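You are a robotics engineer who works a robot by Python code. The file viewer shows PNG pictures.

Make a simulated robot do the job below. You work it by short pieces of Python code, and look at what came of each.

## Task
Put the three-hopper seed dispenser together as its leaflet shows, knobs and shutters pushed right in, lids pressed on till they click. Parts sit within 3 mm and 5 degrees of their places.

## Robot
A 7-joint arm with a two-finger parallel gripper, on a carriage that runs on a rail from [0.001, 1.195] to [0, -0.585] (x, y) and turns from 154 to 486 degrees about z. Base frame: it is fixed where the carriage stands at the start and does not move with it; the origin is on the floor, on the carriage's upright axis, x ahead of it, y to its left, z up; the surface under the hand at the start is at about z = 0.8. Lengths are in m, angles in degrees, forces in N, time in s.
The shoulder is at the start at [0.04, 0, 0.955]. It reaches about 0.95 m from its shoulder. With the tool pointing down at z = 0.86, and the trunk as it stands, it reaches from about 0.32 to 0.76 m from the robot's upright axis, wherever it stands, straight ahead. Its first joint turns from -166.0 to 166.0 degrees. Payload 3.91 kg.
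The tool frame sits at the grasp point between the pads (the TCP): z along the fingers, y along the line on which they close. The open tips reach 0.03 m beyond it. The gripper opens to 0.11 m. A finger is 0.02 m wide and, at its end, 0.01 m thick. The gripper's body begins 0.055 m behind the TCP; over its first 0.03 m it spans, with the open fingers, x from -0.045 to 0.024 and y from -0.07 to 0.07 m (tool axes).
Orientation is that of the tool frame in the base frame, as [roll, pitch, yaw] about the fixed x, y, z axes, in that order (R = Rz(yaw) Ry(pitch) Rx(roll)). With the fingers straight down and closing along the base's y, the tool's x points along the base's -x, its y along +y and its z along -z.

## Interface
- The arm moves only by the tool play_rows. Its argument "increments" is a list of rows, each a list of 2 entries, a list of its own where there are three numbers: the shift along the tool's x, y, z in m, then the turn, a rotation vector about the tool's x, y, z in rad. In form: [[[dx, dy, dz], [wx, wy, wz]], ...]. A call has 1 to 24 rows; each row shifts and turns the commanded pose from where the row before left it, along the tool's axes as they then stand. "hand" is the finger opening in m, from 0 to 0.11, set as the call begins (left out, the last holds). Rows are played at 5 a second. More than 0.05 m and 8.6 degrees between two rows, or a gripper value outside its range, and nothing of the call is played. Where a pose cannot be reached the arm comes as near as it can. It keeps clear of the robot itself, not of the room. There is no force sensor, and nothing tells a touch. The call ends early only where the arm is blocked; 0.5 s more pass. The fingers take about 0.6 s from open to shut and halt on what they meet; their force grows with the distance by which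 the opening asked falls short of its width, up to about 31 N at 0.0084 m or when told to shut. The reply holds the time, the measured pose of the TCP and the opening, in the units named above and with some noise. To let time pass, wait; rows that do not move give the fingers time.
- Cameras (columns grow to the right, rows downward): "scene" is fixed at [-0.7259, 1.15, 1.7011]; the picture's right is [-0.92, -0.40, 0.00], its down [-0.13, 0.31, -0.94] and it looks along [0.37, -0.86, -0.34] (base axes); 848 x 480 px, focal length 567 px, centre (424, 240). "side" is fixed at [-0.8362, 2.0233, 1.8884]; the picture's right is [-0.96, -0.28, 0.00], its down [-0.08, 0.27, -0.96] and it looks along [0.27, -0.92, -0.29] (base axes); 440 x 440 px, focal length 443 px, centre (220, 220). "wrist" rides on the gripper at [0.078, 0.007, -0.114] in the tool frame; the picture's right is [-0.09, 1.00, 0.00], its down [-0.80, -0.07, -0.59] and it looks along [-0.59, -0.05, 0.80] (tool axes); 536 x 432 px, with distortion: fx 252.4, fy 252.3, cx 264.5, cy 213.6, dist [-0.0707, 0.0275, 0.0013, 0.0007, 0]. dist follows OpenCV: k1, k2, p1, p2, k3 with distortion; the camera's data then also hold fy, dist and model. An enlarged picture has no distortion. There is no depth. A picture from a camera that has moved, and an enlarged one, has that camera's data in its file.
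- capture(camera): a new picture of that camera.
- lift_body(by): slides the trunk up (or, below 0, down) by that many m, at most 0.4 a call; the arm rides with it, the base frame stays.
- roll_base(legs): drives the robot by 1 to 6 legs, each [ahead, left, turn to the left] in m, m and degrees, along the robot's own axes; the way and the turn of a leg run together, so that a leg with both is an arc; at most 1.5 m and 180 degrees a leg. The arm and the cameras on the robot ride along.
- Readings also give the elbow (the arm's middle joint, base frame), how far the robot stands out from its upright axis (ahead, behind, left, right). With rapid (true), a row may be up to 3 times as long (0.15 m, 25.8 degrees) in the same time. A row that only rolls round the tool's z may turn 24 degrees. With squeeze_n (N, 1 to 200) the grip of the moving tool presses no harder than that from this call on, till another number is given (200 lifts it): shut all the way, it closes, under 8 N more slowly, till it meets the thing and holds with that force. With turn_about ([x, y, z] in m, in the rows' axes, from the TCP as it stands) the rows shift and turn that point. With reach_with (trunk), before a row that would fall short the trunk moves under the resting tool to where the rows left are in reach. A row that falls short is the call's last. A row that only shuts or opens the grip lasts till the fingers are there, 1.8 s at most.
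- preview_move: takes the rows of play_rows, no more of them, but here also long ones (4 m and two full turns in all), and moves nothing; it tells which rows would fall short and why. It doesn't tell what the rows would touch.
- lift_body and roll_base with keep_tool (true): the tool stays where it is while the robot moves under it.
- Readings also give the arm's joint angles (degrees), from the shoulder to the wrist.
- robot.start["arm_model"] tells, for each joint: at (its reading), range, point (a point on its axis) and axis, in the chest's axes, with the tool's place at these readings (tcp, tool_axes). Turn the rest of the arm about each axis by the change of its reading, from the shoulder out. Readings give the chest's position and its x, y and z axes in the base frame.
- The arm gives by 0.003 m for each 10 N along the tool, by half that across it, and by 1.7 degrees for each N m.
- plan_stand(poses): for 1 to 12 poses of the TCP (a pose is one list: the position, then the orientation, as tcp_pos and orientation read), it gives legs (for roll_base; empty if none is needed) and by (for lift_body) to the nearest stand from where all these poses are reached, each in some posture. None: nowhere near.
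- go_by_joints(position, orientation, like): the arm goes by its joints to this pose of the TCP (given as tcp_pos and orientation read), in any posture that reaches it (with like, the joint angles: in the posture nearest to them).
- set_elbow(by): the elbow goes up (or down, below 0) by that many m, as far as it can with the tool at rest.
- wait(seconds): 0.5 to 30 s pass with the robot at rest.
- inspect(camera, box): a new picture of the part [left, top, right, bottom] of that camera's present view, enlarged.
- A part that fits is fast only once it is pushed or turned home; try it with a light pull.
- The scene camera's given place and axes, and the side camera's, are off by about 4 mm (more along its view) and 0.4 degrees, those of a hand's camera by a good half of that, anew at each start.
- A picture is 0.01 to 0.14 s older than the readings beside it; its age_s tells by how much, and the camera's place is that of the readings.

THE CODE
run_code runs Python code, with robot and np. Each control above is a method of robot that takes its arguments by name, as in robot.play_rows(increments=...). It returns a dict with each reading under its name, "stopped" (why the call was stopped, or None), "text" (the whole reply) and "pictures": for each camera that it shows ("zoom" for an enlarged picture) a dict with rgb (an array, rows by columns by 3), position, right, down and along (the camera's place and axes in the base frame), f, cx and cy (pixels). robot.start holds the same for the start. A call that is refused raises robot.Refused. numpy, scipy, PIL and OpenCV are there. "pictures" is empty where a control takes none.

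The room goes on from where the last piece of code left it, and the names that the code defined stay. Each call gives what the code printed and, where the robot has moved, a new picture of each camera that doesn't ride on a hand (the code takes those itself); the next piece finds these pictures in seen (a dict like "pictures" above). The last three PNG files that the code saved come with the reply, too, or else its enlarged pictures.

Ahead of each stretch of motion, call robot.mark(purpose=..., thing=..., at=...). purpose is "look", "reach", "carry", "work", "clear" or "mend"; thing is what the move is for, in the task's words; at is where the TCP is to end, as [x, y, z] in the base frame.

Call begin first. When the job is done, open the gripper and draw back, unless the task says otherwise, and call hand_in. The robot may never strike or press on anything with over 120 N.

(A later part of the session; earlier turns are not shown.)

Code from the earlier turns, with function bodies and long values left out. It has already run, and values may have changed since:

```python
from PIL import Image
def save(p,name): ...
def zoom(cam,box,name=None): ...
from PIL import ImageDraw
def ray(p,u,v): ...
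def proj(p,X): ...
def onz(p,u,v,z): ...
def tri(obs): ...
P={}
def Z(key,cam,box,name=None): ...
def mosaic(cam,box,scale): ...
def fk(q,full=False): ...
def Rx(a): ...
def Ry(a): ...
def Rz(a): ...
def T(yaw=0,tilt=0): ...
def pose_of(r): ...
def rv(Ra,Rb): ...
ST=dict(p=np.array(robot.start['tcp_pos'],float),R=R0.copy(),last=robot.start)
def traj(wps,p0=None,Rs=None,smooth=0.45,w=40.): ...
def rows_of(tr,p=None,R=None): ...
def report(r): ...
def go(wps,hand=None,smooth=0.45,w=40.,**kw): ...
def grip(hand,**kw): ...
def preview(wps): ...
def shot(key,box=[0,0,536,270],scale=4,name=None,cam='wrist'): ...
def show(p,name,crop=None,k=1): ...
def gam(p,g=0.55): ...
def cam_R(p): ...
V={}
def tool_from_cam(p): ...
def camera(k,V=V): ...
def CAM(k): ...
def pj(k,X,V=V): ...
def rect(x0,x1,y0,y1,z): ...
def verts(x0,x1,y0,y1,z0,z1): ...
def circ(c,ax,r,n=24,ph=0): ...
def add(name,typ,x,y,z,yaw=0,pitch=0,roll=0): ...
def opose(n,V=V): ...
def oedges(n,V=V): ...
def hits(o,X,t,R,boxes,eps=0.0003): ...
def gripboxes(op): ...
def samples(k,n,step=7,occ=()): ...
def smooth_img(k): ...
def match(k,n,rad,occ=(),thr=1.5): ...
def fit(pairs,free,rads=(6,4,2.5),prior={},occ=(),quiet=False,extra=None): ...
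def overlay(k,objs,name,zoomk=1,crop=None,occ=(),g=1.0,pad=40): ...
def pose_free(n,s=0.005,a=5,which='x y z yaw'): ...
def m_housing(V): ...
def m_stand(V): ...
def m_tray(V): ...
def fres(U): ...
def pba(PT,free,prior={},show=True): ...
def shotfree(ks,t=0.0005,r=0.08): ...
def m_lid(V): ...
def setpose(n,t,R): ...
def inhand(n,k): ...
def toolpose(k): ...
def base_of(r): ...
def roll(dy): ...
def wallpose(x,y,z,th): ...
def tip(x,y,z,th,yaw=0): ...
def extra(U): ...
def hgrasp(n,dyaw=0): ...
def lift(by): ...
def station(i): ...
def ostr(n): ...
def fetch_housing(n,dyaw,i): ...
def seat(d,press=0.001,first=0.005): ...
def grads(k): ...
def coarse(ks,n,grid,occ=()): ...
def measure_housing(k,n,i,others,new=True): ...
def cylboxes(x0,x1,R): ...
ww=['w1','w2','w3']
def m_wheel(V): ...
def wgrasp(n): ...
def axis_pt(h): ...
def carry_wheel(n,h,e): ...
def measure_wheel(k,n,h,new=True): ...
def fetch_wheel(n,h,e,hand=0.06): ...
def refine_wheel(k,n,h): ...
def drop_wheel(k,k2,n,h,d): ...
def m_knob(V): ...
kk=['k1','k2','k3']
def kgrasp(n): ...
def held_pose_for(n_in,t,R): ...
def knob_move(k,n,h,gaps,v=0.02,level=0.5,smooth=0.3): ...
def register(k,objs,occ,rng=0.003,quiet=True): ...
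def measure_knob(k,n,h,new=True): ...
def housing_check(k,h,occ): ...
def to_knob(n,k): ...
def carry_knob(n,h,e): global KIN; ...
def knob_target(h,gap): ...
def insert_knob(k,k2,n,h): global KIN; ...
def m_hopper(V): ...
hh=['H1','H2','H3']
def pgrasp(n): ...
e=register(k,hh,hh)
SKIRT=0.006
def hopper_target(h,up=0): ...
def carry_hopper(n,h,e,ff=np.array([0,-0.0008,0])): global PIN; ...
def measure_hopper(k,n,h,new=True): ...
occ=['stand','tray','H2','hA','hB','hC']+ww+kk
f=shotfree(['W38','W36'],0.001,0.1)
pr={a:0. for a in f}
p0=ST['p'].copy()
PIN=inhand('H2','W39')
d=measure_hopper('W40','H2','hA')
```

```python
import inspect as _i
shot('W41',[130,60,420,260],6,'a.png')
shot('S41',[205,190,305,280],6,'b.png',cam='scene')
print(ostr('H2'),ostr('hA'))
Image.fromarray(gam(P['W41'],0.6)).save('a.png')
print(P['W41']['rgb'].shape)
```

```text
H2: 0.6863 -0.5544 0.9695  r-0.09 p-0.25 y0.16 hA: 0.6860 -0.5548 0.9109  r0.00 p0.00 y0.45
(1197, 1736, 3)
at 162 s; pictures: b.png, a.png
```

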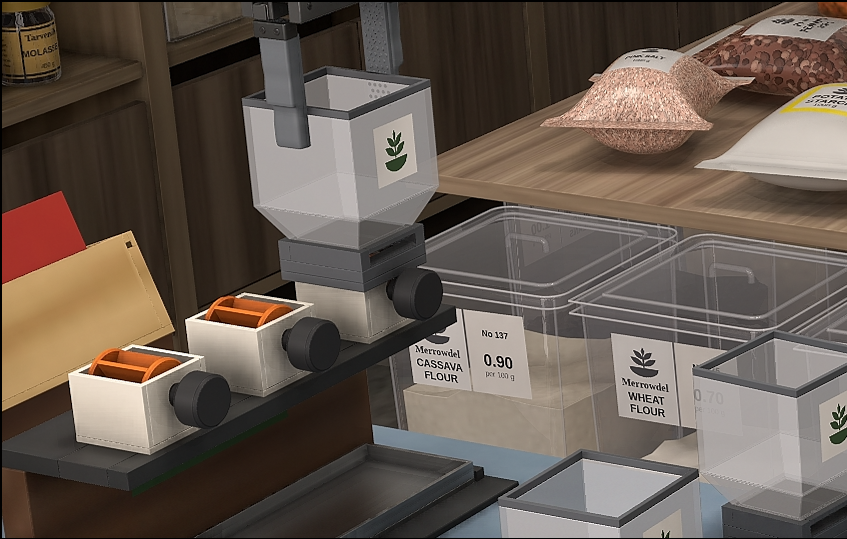

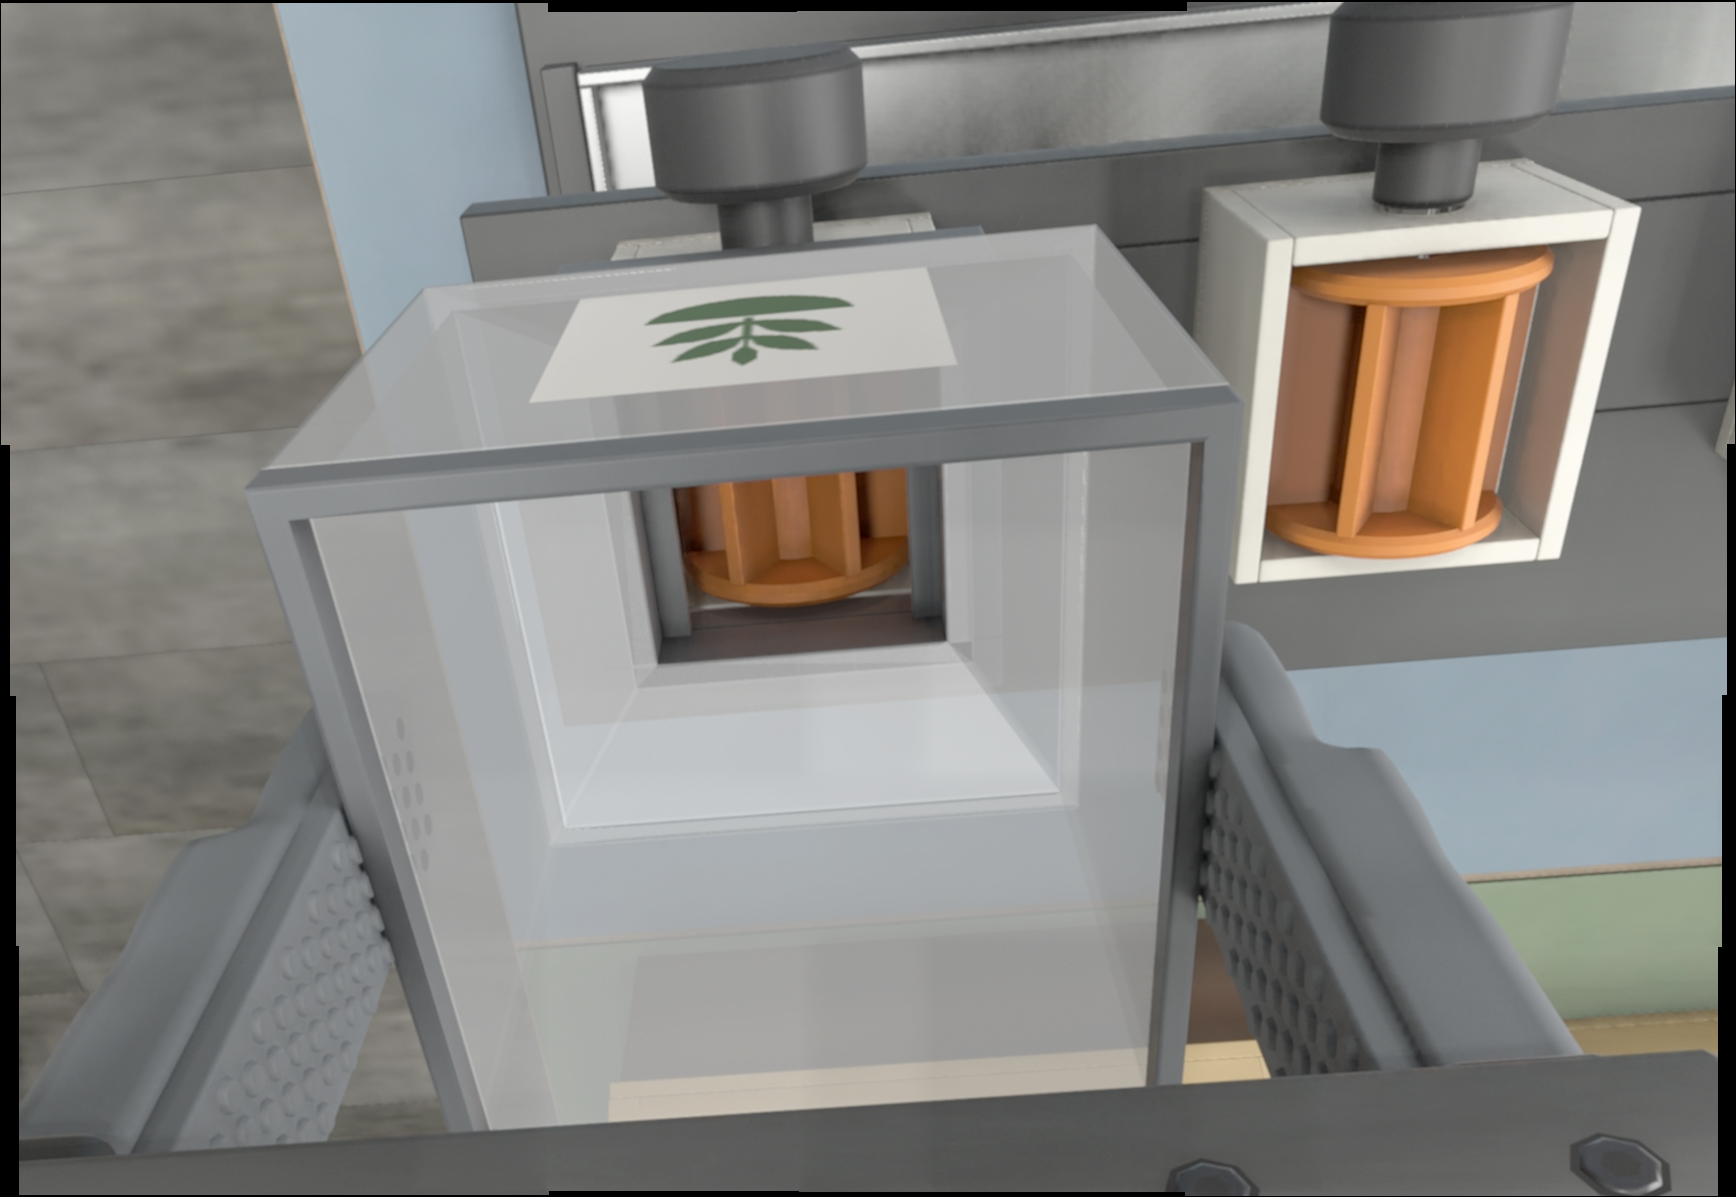

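```python
im=gam(P['S41'],0.55)
crop=(260,205,470,355);k=7
I=Image.fromarray(im).crop(crop).resize(((crop[2]-crop[0])*k,(crop[3]-crop[1])*k),Image.BICUBIC)
d=ImageDraw.Draw(I)
t,R=opose('H2')
for z in np.arange(0,0.031,0.005):
    for (x,y) in [(-0.0333,0.0333),(0.0333,0.0333),(-0.0333,-0.0333)]:
        u,v=(pj('S41',np.array([t+R@[x,y,z]]))[0]-crop[:2])*k
        d.ellipse([u-2,v-2,u+2,v+2],fill=(255,0,0))
I.save('a.png')
```

```text
at 162 s; pictures: a.png
```

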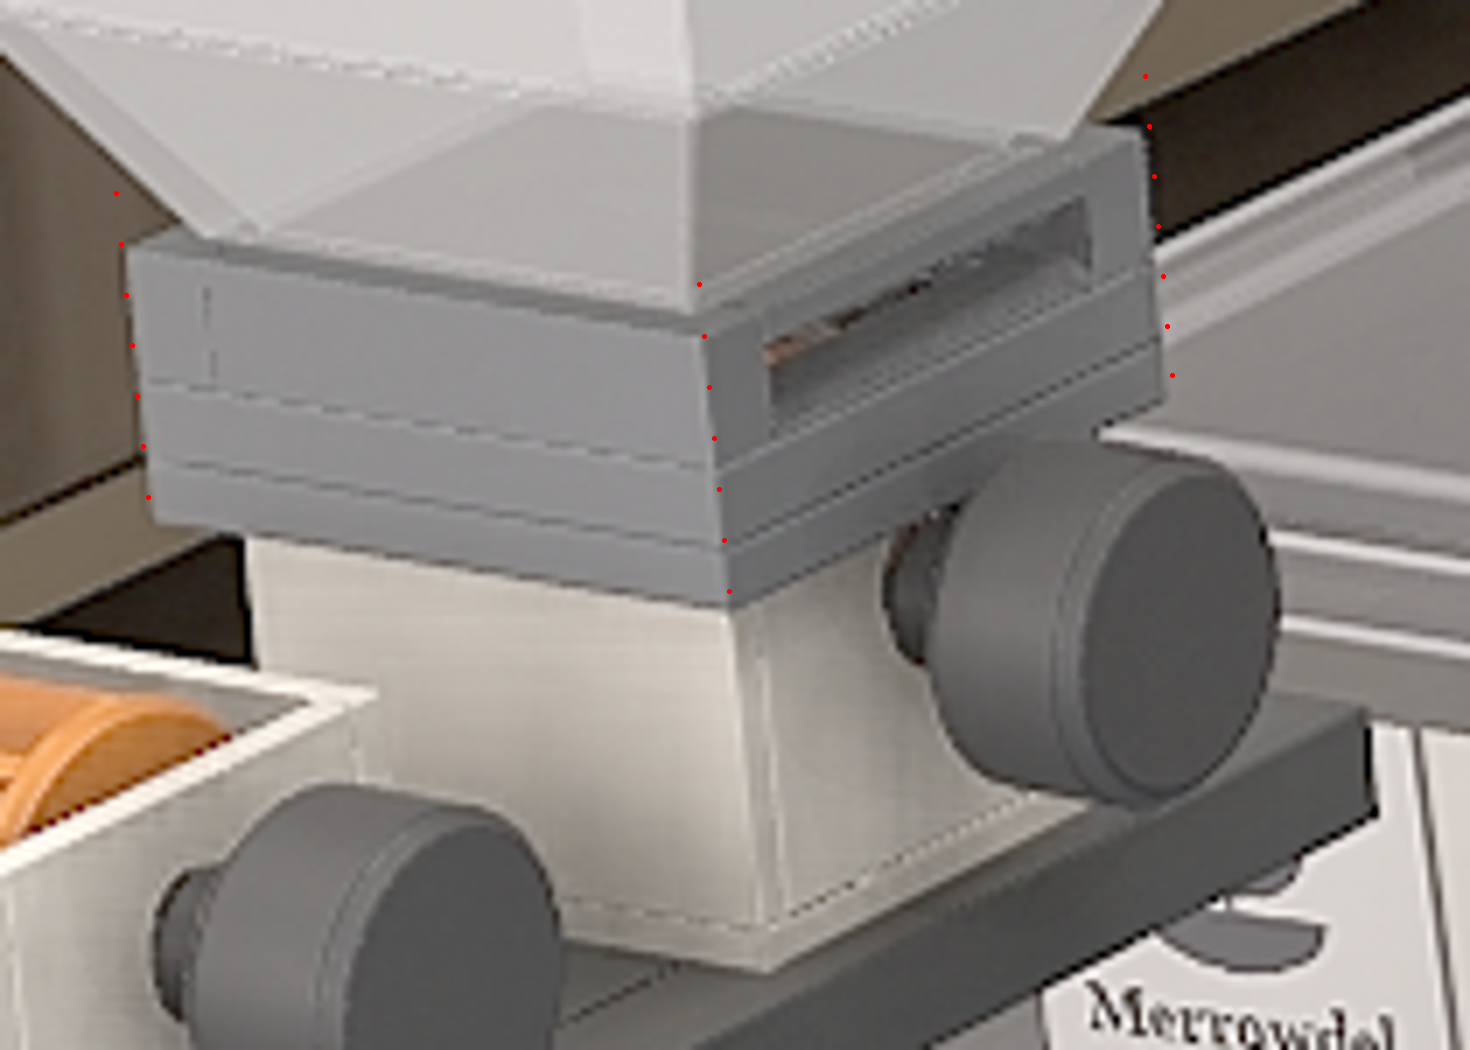

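```python
print({k:round(v,4) for k,v in V.items() if k.startswith('hp.')})
for n in hh:print(ostr(n))
overlay('S41',['H2','hA','hB','k3','k2'],'a.png',zoomk=None,occ=['stand','H2','hA','hB','hC']+kk+ww,g=0.6)
print(CAM('S41') if False else '')
```

```text
{'hp.a': 0.0421, 'hp.ai': 0.0389, 'hp.h': 0.1231, 'hp.hr': 0.1186, 'hp.zb': 0.0506, 'hp.b': 0.0333, 'hp.c': 0.0334, 'hp.zc': 0.0256, 'hp.sw': 0.0246, 'hp.s0': 0.0163, 'hp.s1': 0.0254, 'hp.ab': 0.042}
H1: 0.3900 -0.3958 0.8008  r0.00 p0.00 y0.01
H2: 0.6863 -0.5544 0.9695  r-0.09 p-0.25 y0.16
H3: 0.3989 -0.6186 0.8008  r0.00 p0.00 y-6.37

at 162 s; pictures: a.png
```

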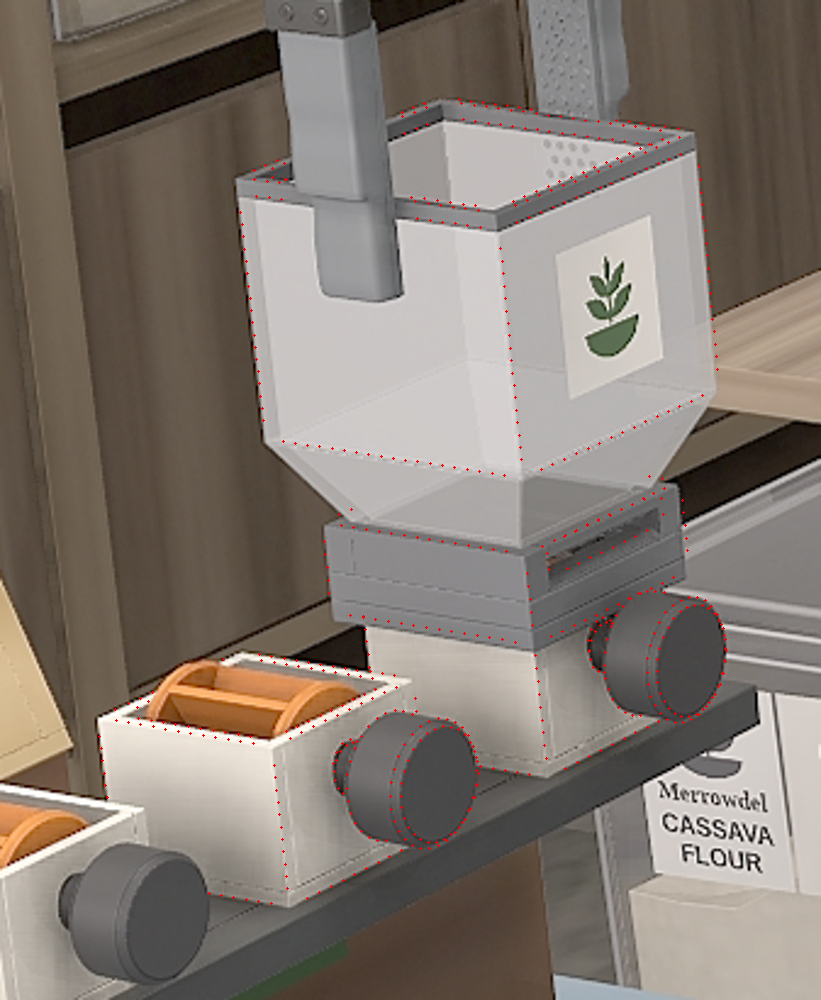

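```python
SKIRT=0.0036
p0=ST['p'].copy()
robot.mark(purpose='clear',thing='hopper',at=(p0+[0,0,0.05]).tolist())
grip(0.094)
go([(p0+[0,0,0.036],None,0.09),(p0+[-0.02,0,0.05],None,0.12)],smooth=0.3)
g,Rg=pgrasp('H3')
robot.mark(purpose='reach',thing='hopper',at=g.tolist())
go([(np.array([0.56,-0.575,1.13]),T(-2),0.2),(g+[0.01,0,0.085],Rg,0.2),(g+[0,0,0.042],Rg,0.1)])
shot('W42',[0,0,536,300],3)
e=register('W42',['H3','H1'],['H3','H1'])
overlay('W42',['H3','H1'],'a.png',zoomk=None,occ=['H3','H1'],g=0.8)
shot('S42',[205,190,305,280],6,'b.png',cam='scene')
```

```text
t=162.5 tcp [ 0.6851 -0.5551  1.0927] err mm [ 1.2  1.2 -1.1] rot err [0.1  0.1  0.04] open 0.0936 q [36.1, 56.3, 49.0, 55.0, -39.2, 82.6, 2.0] chest [-0.0006, -0.3759, 1.1252]  
t=164.0 tcp [ 0.6643 -0.5532  1.146 ] err mm [0.4 3.1 2.2] rot err [0.1  0.   0.04] open 0.0936 q [37.9, 51.1, 49.8, 56.4, -36.5, 85.9, 1.3] chest [-0.0005, -0.3759, 1.1253]  
t=166.9 tcp [ 0.3984 -0.616   0.9724] err mm [-0.5  2.6  2. ] rot err [ 0.09 -0.11  0.07] open 0.0936 q [73.8, 34.9, 48.6, 120.0, -39.3, 42.5, 6.8] chest [-0.0001, -0.3763, 1.1243]  
W42.tx=0.0007(0.0001)  W42.rx=-0.02(0.04)  W42.ty=-0.0019(0.0001)  W42.ry=0.04(0.03)  W42.tz=0.0000(0.0001)  W42.rz=0.03(0.02)
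W42/H3 n=573 med=0.39  W42/H1 n=311 med=0.59
tool [0.0001 0.0017 0.0013] [ 0.09 -0.07  0.01]
at 167 s; pictures: scene, side, a.png, b.png
```

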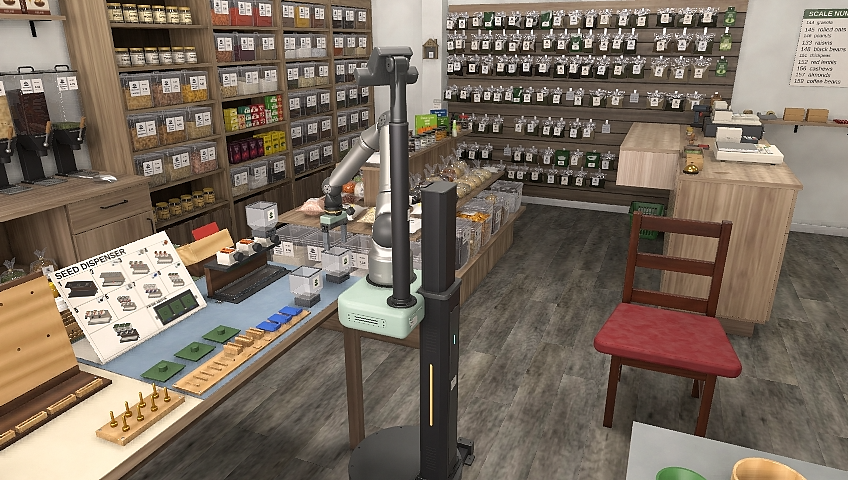

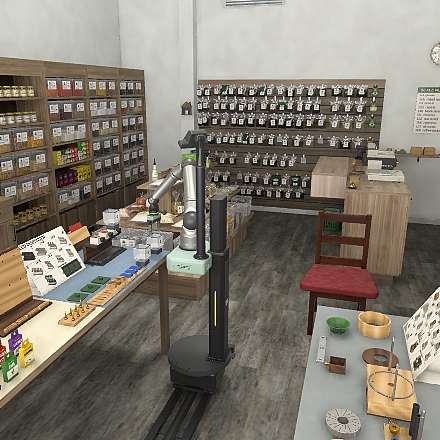

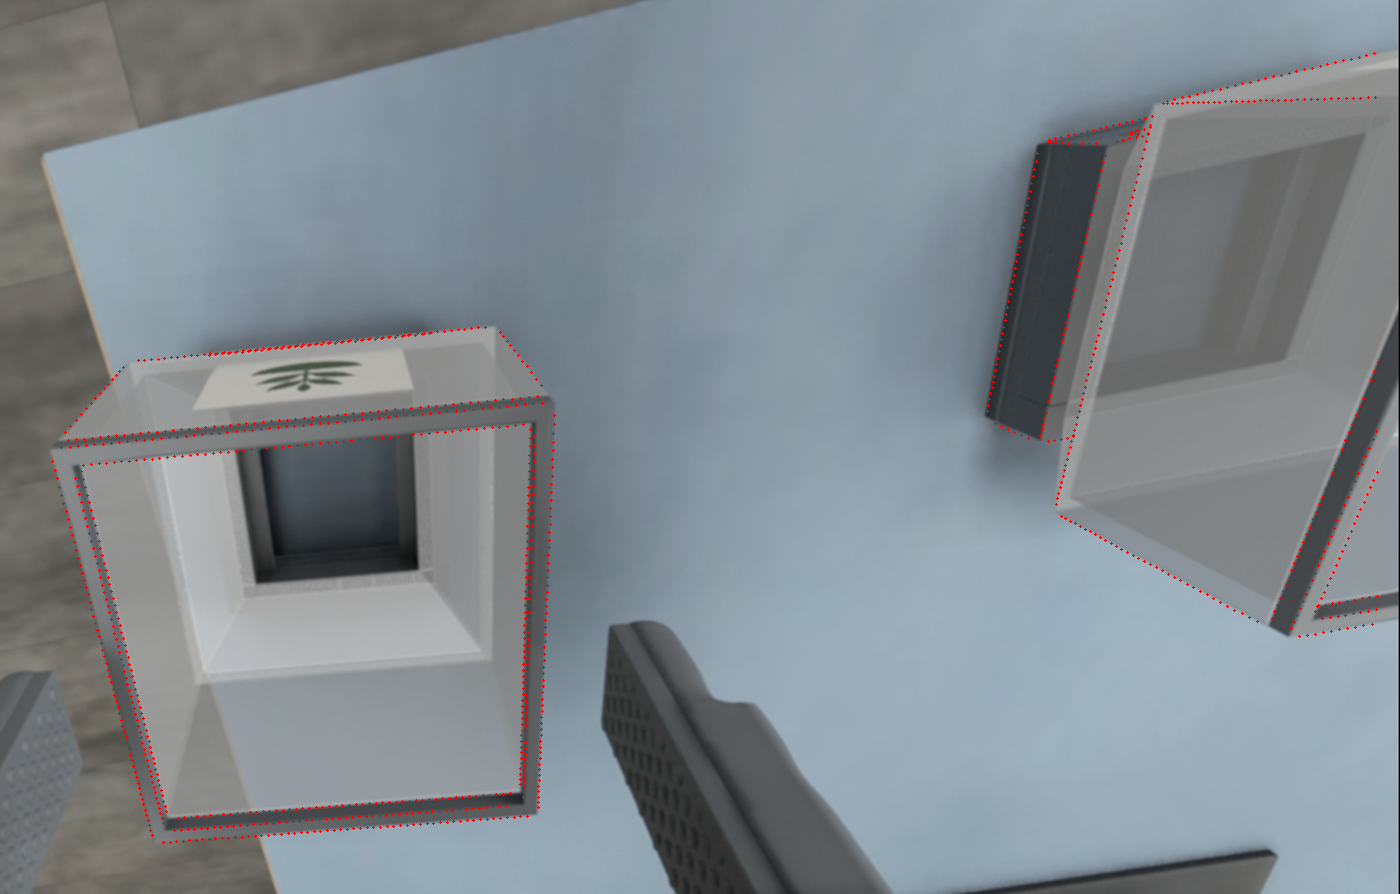

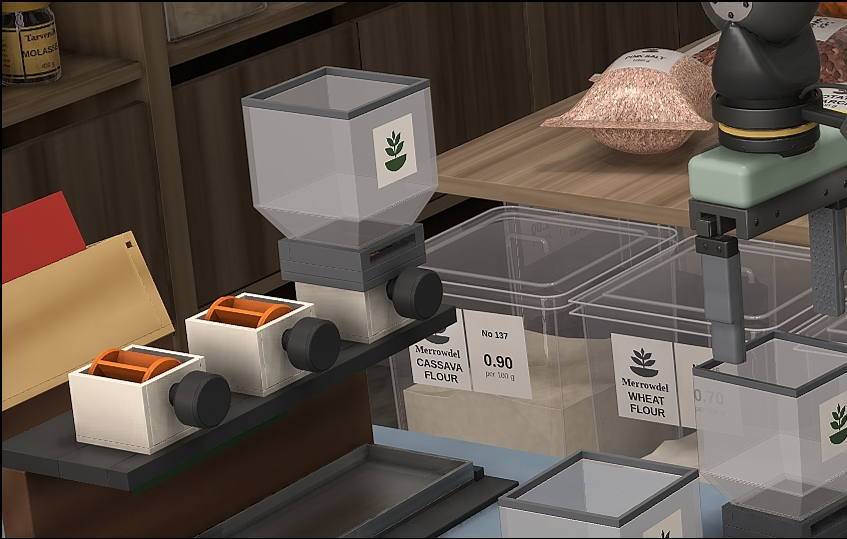

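```python
HZ=0.131
carry_hopper('H3','hB',e,ff=np.array([-0.0005,-0.0015,0]))
d=measure_hopper('W43','H3','hB')
```

```text
t=168.3 tcp [ 0.3988 -0.6182  0.9304] err mm [-0.1  2.1 -0.1] rot err [ 0.09 -0.11  0.07] open 0.0936 q [69.5, 38.8, 43.1, 120.4, -43.9, 37.9, 10.2] chest [-0.0, -0.3764, 1.1243]  
t=169.2 tcp [ 0.3987 -0.6182  0.9304] err mm [-0.2  2.1 -0.1] rot err [ 0.09 -0.11  0.07] open 0.0836 q [69.5, 38.8, 43.0, 120.4, -43.9, 37.9, 10.3] chest [-0.0, -0.3764, 1.1243]  
t=173.2 tcp [ 0.6879 -0.4486  1.1169] err mm [ 2.6  3.  -1.2] rot err [ 0.    0.3  -0.15] open 0.0836 q [28.8, 52.0, 48.8, 59.2, -36.7, 82.7, 12.1] chest [-0.0001, -0.3764, 1.1243]  
W43.tx=0.0000(0.0001)  W43.rx=-0.10(0.01)  W43.ty=-0.0007(0.0000)  W43.ry=0.00(0.01)  W43.tz=-0.0002(0.0000)  W43.rz=0.01(0.01)
W43/stand n=286 med=0.54  W43/hA n=27 med=0.88  W43/hB n=28 med=0.55  W43/hC n=231 med=0.23  W43/k1 n=81 med=1.02  W43/k2 n=70 med=0.52  W43/k3 n=46 med=1.57  W43/H2 n=688 med=0.37
tool [0.0012 0.0024 0.0007] [-0.11  0.03 -0.21]
coarse {'H3.x': -0.0005, 'H3.z': 0.0005}
H3.x=0.6860(0.0000)  H3.y=-0.4496(0.0002)  H3.z=0.9882(0.0001)  H3.yaw=-0.18(0.03)  H3.pitch=0.02(0.02)  H3.roll=-0.21(0.09)
W43/H3 n=579 med=0.34  S43/H3 n=208 med=0.95
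H3: 0.6860 -0.4496 0.9882  r-0.21 p0.02 y-0.18 [ 0.0004 -0.0002  0.1306]
to go [-0.0002 -0.0005 -0.0186]
at 173 s; pictures: scene, side, a.png, b.png
```

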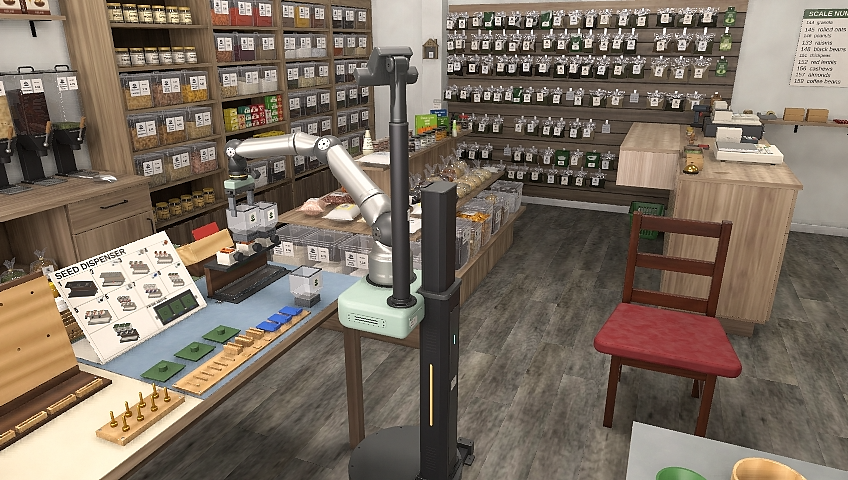

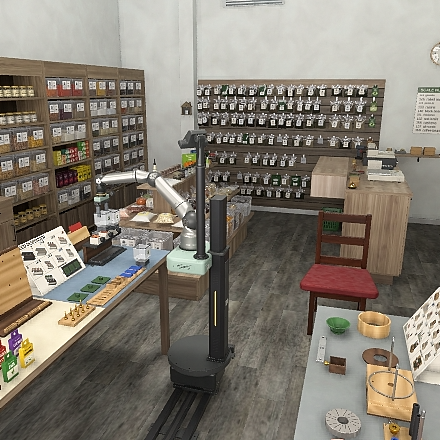

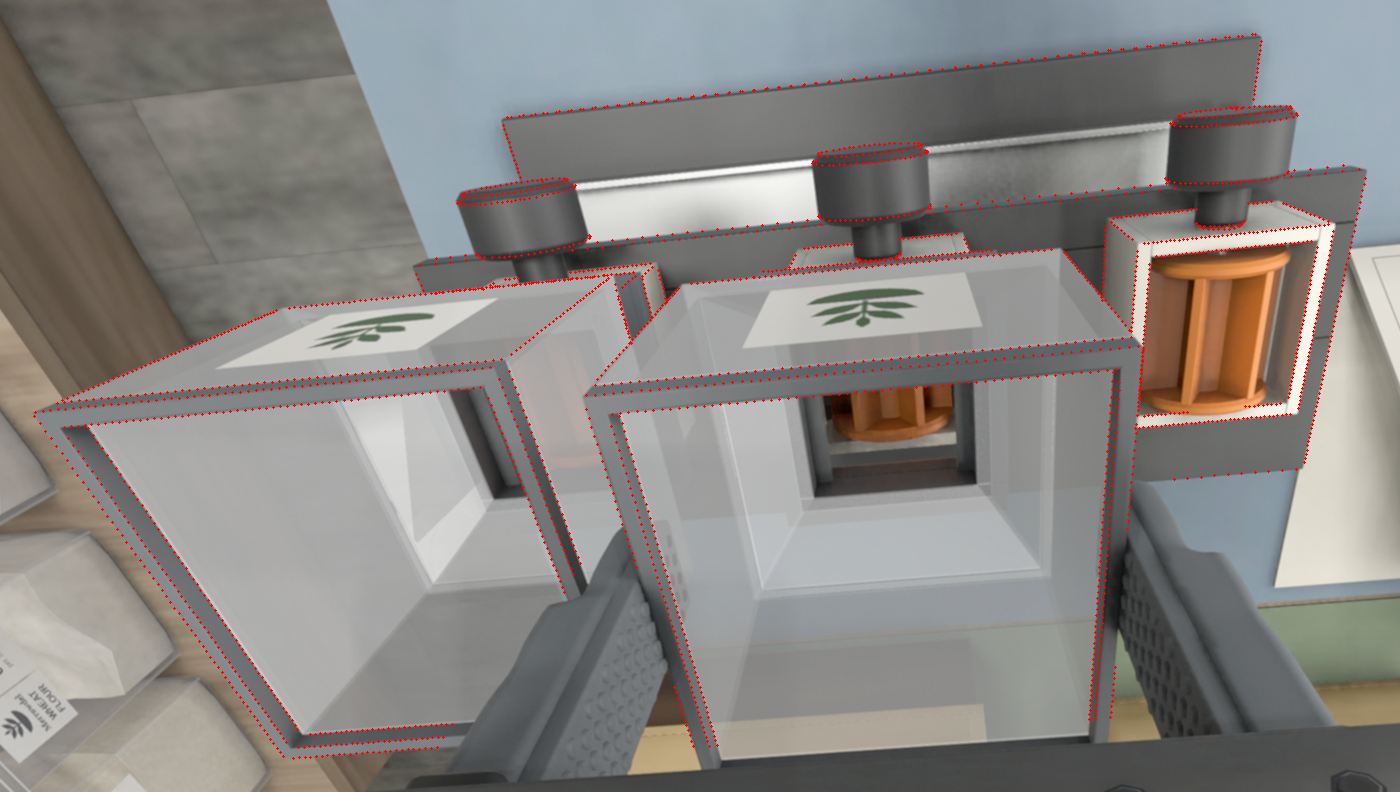

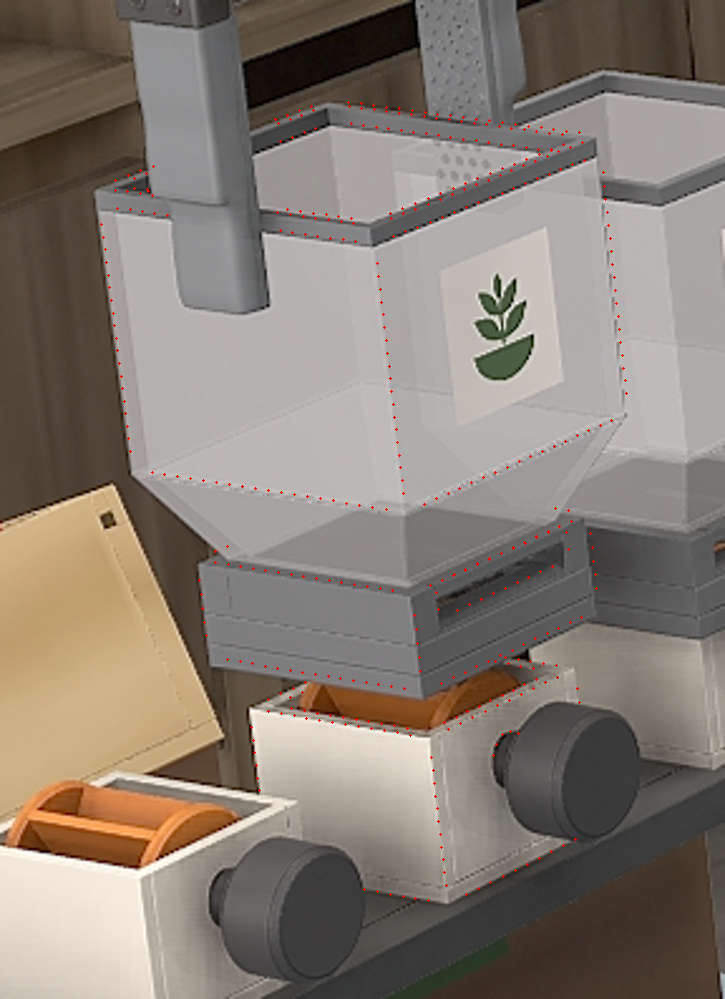

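```python
print(ostr('hB'))
print(seat(d,press=0.002,first=0.006))
d2=measure_hopper('W44','H3','hB')
```

```text
hB: 0.6858 -0.4501 0.9112  r0.00 p0.00 y0.05
t=174.4 tcp [ 0.6866 -0.4492  1.0993] err mm [1.5 2.9 1.8] rot err [-0.   -0.1  -0.25] open 0.0836 q [30.1, 53.2, 50.2, 61.5, -38.4, 80.5, 13.3] chest [0.0005, -0.3745, 1.124]  
[0.0015 0.0029 0.0018]
W44.tx=-0.0010(0.0001)  W44.rx=-0.11(0.01)  W44.ty=-0.0011(0.0000)  W44.ry=-0.07(0.01)  W44.tz=-0.0009(0.0000)  W44.rz=-0.07(0.01)
W44/stand n=295 med=0.63  W44/hA n=30 med=0.84  W44/hB n=23 med=0.39  W44/hC n=265 med=0.19  W44/k1 n=86 med=1.13  W44/k2 n=68 med=1.04  W44/k3 n=56 med=1.68  W44/H2 n=571 med=0.44
tool [0.0009 0.0016 0.0026] [ 0.03 -0.19 -0.23]
coarse {'H3.x': -0.0005, 'H3.z': 0.0005}
H3.x=0.6860(0.0000)  H3.y=-0.4506(0.0002)  H3.z=0.9695(0.0001)  H3.yaw=-0.20(0.03)  H3.pitch=-0.21(0.02)  H3.roll=-0.07(0.09)
W44/H3 n=573 med=0.32  S44/H3 n=219 med=0.88
H3: 0.6860 -0.4506 0.9695  r-0.07 p-0.21 y-0.20 [ 0.0004 -0.0002  0.1306]
to go [-0.0002  0.0006  0.0001]
at 174 s; pictures: scene, side, a.png, b.png
```

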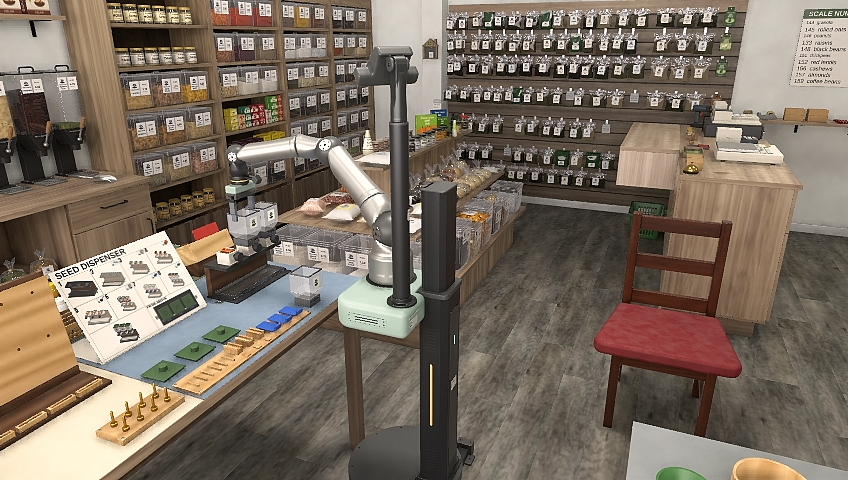

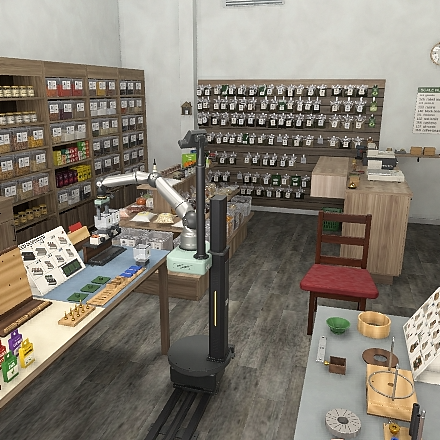

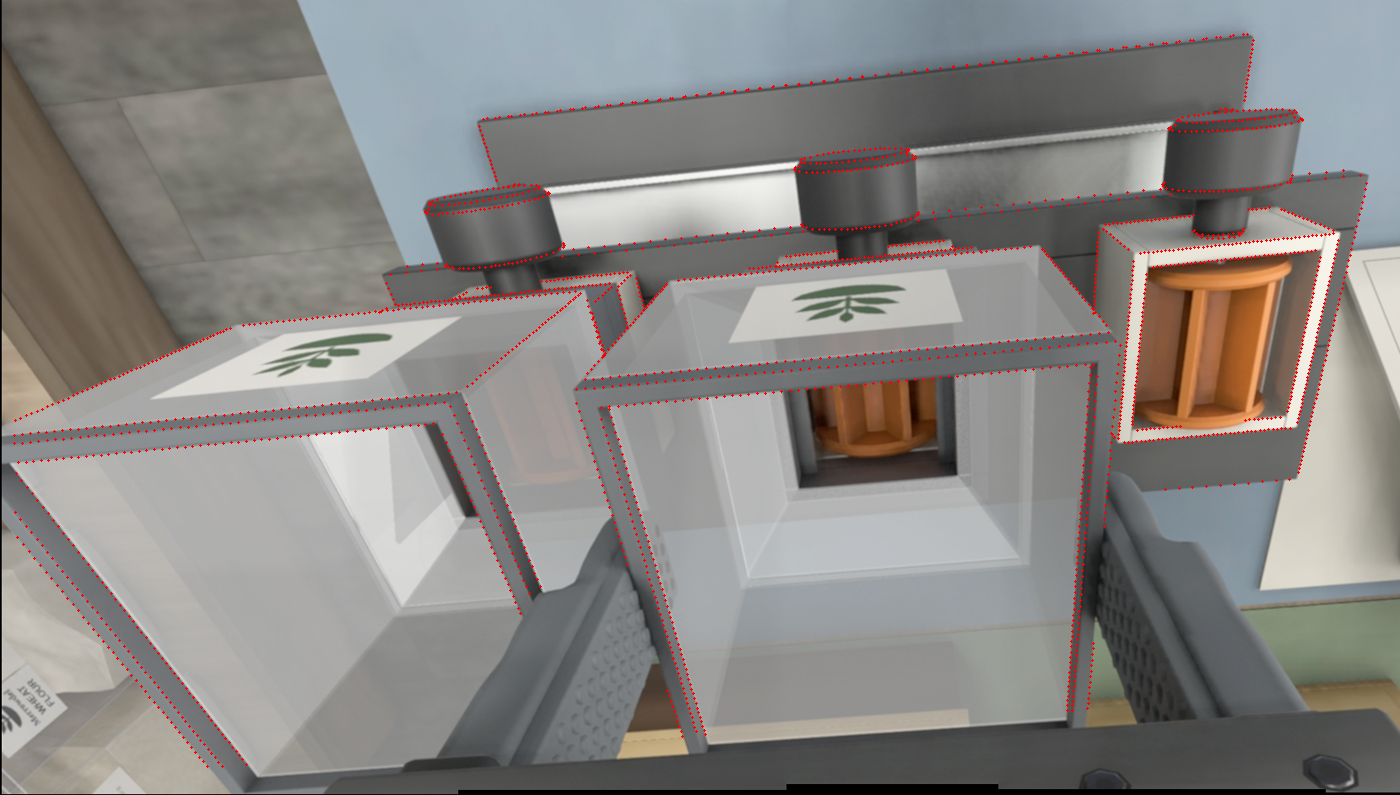

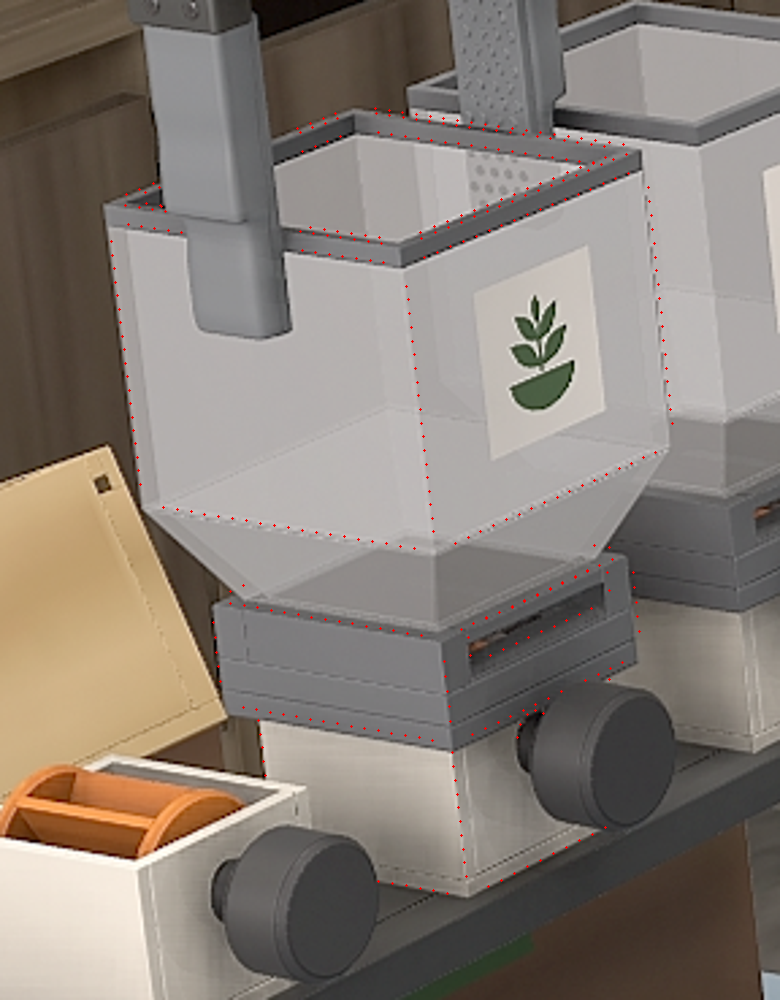

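```python
p0=ST['p'].copy()
robot.mark(purpose='clear',thing='hopper',at=(p0+[0,0,0.05]).tolist())
grip(0.093)
g,Rg=pgrasp('H1')
go([(p0+[0,0,0.036],None,0.09),(p0+[-0.02,0,0.048],None,0.12)],smooth=0.3)
robot.mark(purpose='reach',thing='hopper',at=g.tolist())
go([(np.array([0.56,-0.435,1.13]),Rg,0.2),(g+[0.01,0,0.085],Rg,0.2),(g+[0,-0.0015,0.042],Rg,0.1)])
shot('W45',[0,0,536,300],3)
e=register('W45',['H1'],['H1'])
overlay('W45',['H1'],'a.png',zoomk=None,occ=['H1'],g=0.8)
shot('S45',[205,190,305,280],6,'b.png',cam='scene')
show(P['W45'],'c.png')
```

```text
t=175.0 tcp [ 0.6856 -0.4511  1.0963] err mm [ 0.5  1.  -1.2] rot err [-0.   -0.1  -0.25] open 0.0927 q [30.2, 53.3, 50.1, 61.7, -38.5, 80.3, 13.4] chest [0.0006, -0.3745, 1.1238]  
t=176.5 tcp [ 0.6661 -0.4487  1.1445] err mm [ 1.   3.4 -1. ] rot err [-0.   -0.2  -0.25] open 0.0927 q [32.0, 48.0, 51.2, 63.8, -35.6, 82.9, 13.0] chest [0.0007, -0.3745, 1.1238]  
t=179.6 tcp [ 0.3904 -0.3951  0.9733] err mm [ 0.4  2.2 -0.5] rot err [-0.   -0.1  -0.21] open 0.0927 q [50.5, 26.4, 53.3, 134.6, -38.2, 35.0, 32.8] chest [0.0006, -0.3745, 1.1239]  
W45.tx=0.0007(0.0003)  W45.rx=-0.09(0.05)  W45.ty=-0.0007(0.0002)  W45.ry=0.07(0.08)  W45.tz=0.0006(0.0001)  W45.rz=0.01(0.05)
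W45/H1 n=549 med=0.35
tool [ 0.0013  0.0003 -0.0001] [ 0.06 -0.04 -0.25]
at 180 s; pictures: scene, side, a.png, b.png, c.png
```

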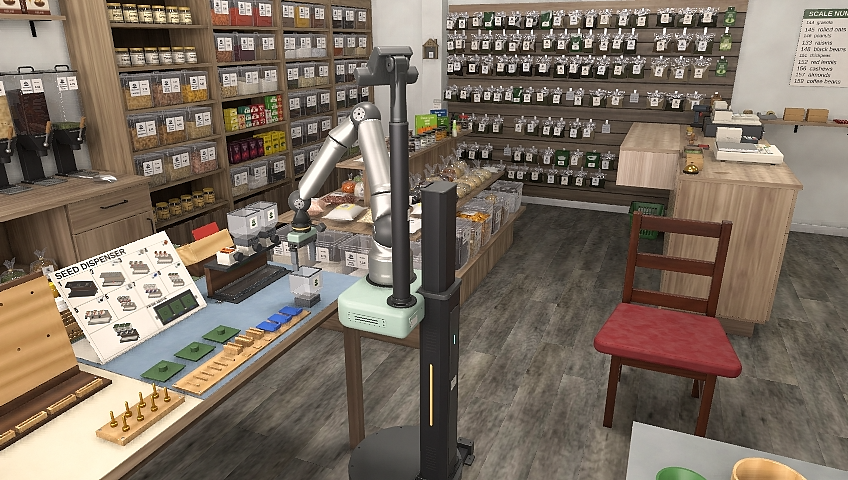

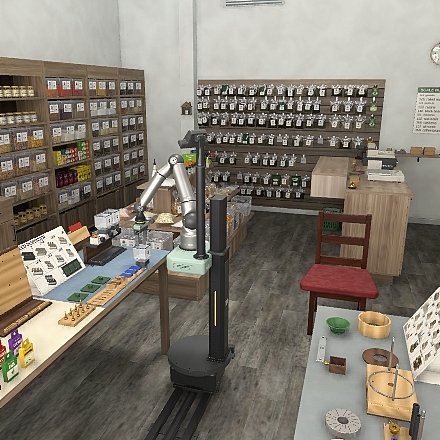

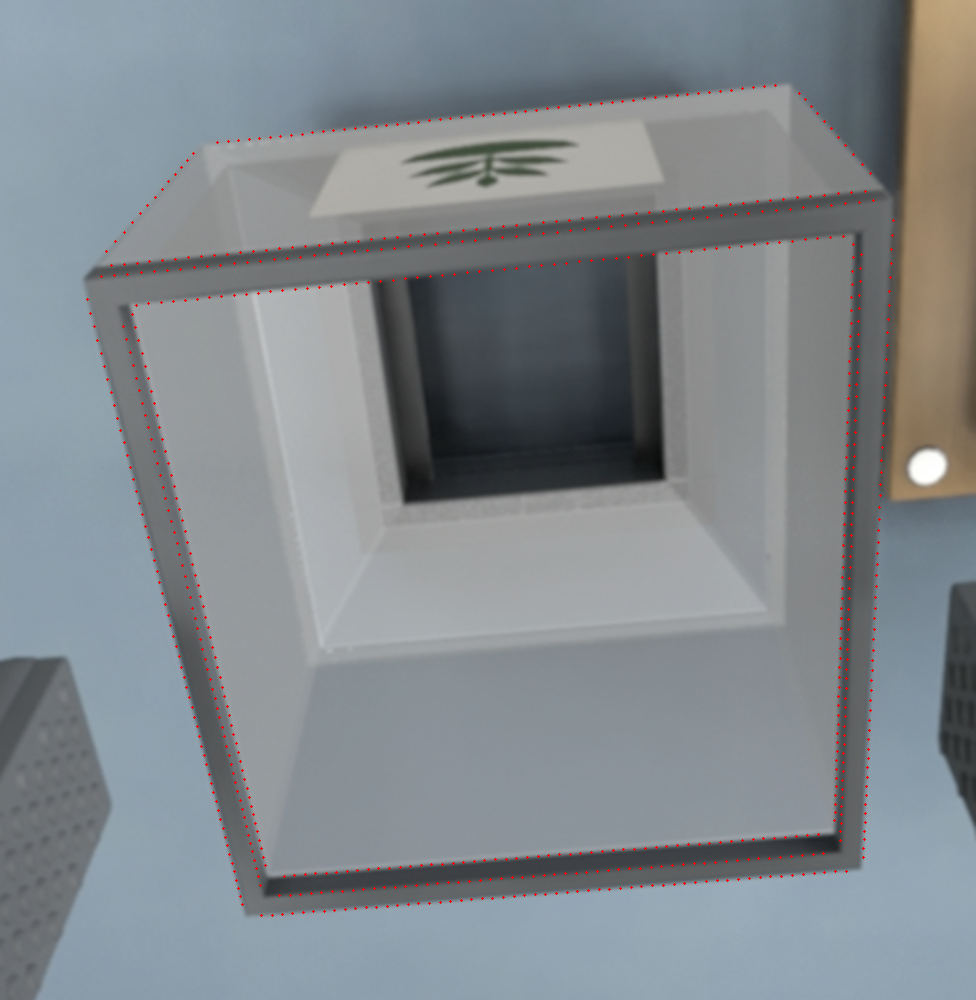

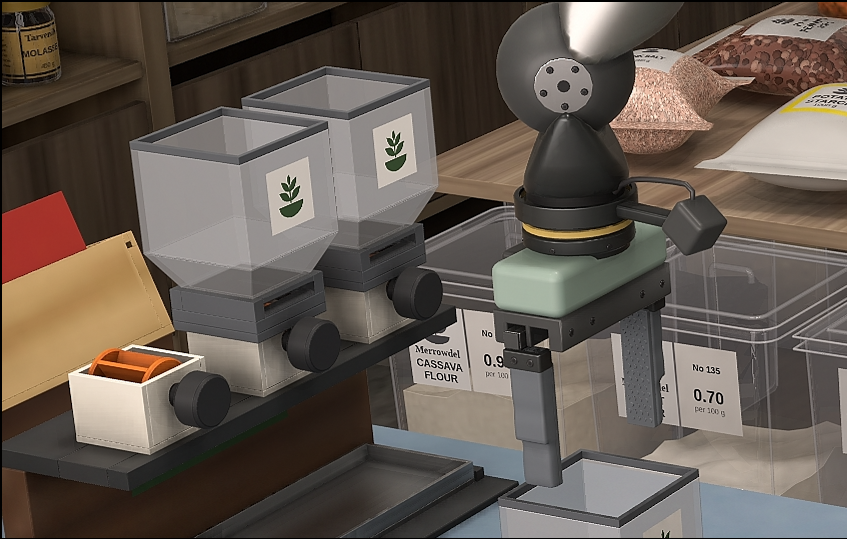

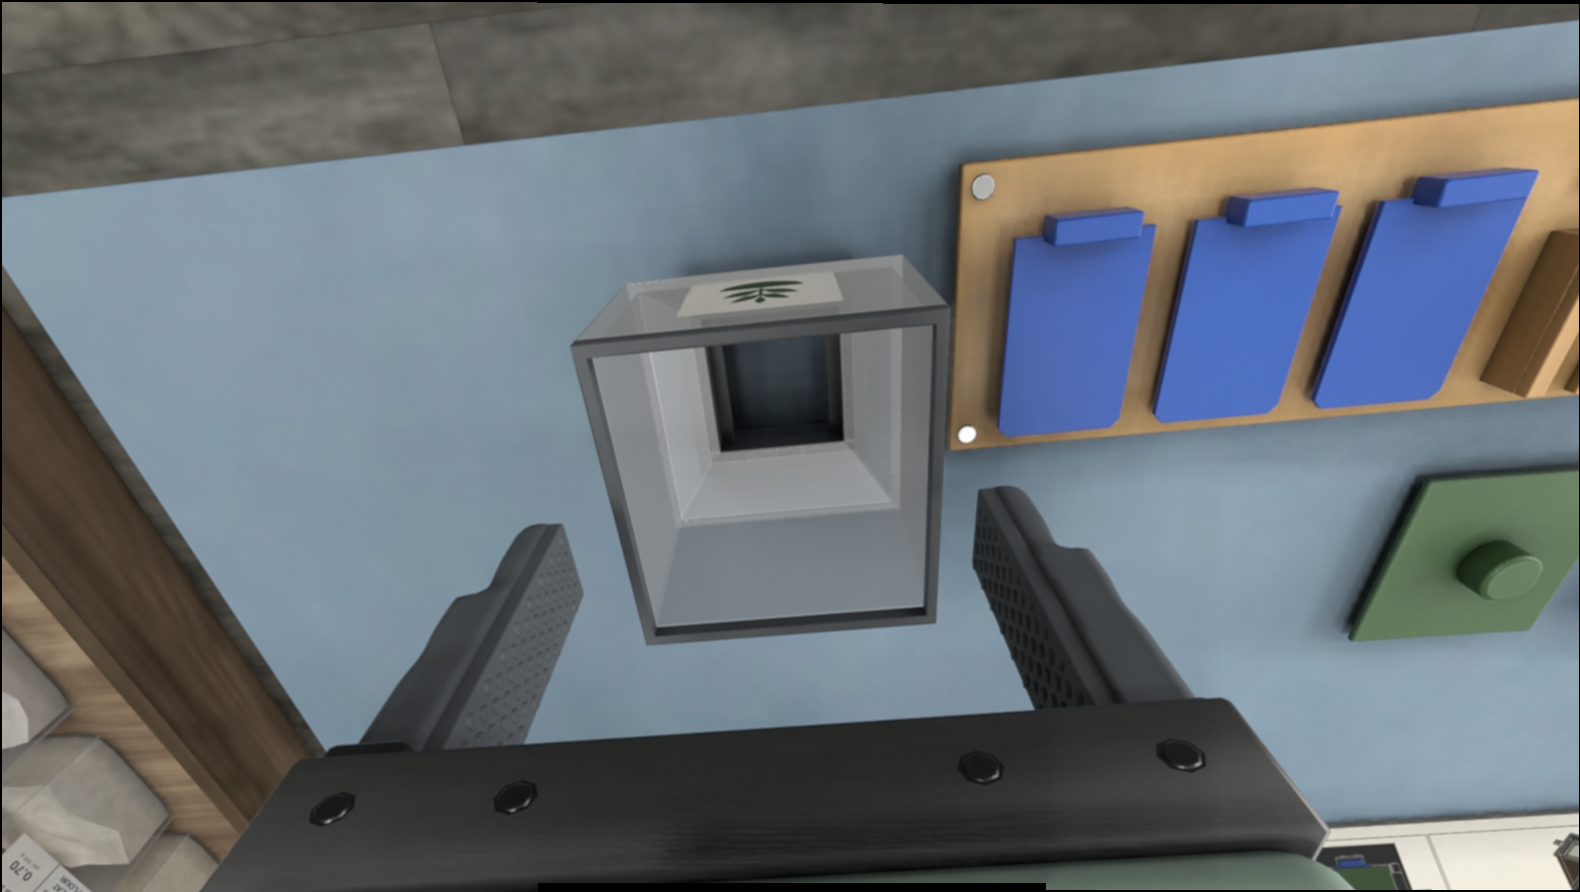

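```python
shot('W45b',[290,20,536,220],6)
for a in shotfree(['W45']): V[a.replace('W45','W45b')]=V[a]
carry_hopper('H1','hC',e,ff=np.array([-0.0010,-0.0015,0]))
shot('W46b',[290,100,536,260],4) if False else None
d=measure_hopper('W46','H1','hC')
```

```text
t=181.0 tcp [ 0.3897 -0.3956  0.9315] err mm [ 1.   0.5 -0.4] rot err [-0.   -0.1  -0.21] open 0.0927 q [42.6, 30.8, 44.2, 135.6, -46.4, 29.4, 40.0] chest [0.0007, -0.3746, 1.1239]  
t=182.1 tcp [ 0.3897 -0.3956  0.9312] err mm [ 1.   0.5 -0.7] rot err [-0.   -0.1  -0.21] open 0.0839 q [42.5, 30.8, 44.1, 135.7, -46.5, 29.3, 40.1] chest [0.0007, -0.3746, 1.1239]  
t=185.9 tcp [ 0.6839 -0.3464  1.1182] err mm [-0.8  1.2  0.2] rot err [ 0.1   0.2  -0.03] open 0.0839 q [20.5, 51.3, 49.2, 60.9, -36.5, 82.0, 21.2] chest [0.0007, -0.3746, 1.1241]  
W46.tx=-0.0000(0.0001)  W46.rx=-0.14(0.01)  W46.ty=-0.0010(0.0000)  W46.ry=0.02(0.02)  W46.tz=-0.0008(0.0001)  W46.rz=-0.05(0.01)
W46/stand n=274 med=0.47  W46/hA n=25 med=1.19  W46/hB n=27 med=0.78  W46/hC n=27 med=0.73  W46/k1 n=67 med=0.98  W46/k2 n=62 med=0.61  W46/k3 n=49 med=1.52  W46/H2 n=345 med=0.44  W46/H3 n=677 med=0.38
tool [0.0003 0.0013 0.0012] [0.04 0.02 0.11]
coarse {'H1.x': 0.0007, 'H1.z': -0.0005}
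H1.x=0.6857(0.0000)  H1.y=-0.3462(0.0002)  H1.z=0.9877(0.0001)  H1.yaw=0.52(0.04)  H1.pitch=0.02(0.02)  H1.roll=0.02(0.11)
W46/H1 n=571 med=0.34  S46/H1 n=208 med=0.89
H1: 0.6857 -0.3462 0.9877  r0.02 p0.02 y0.52 [-0.0007 -0.0001  0.1315]
to go [ 0.      0.0002 -0.0182]
at 186 s; pictures: scene, side, a.png, b.png
```

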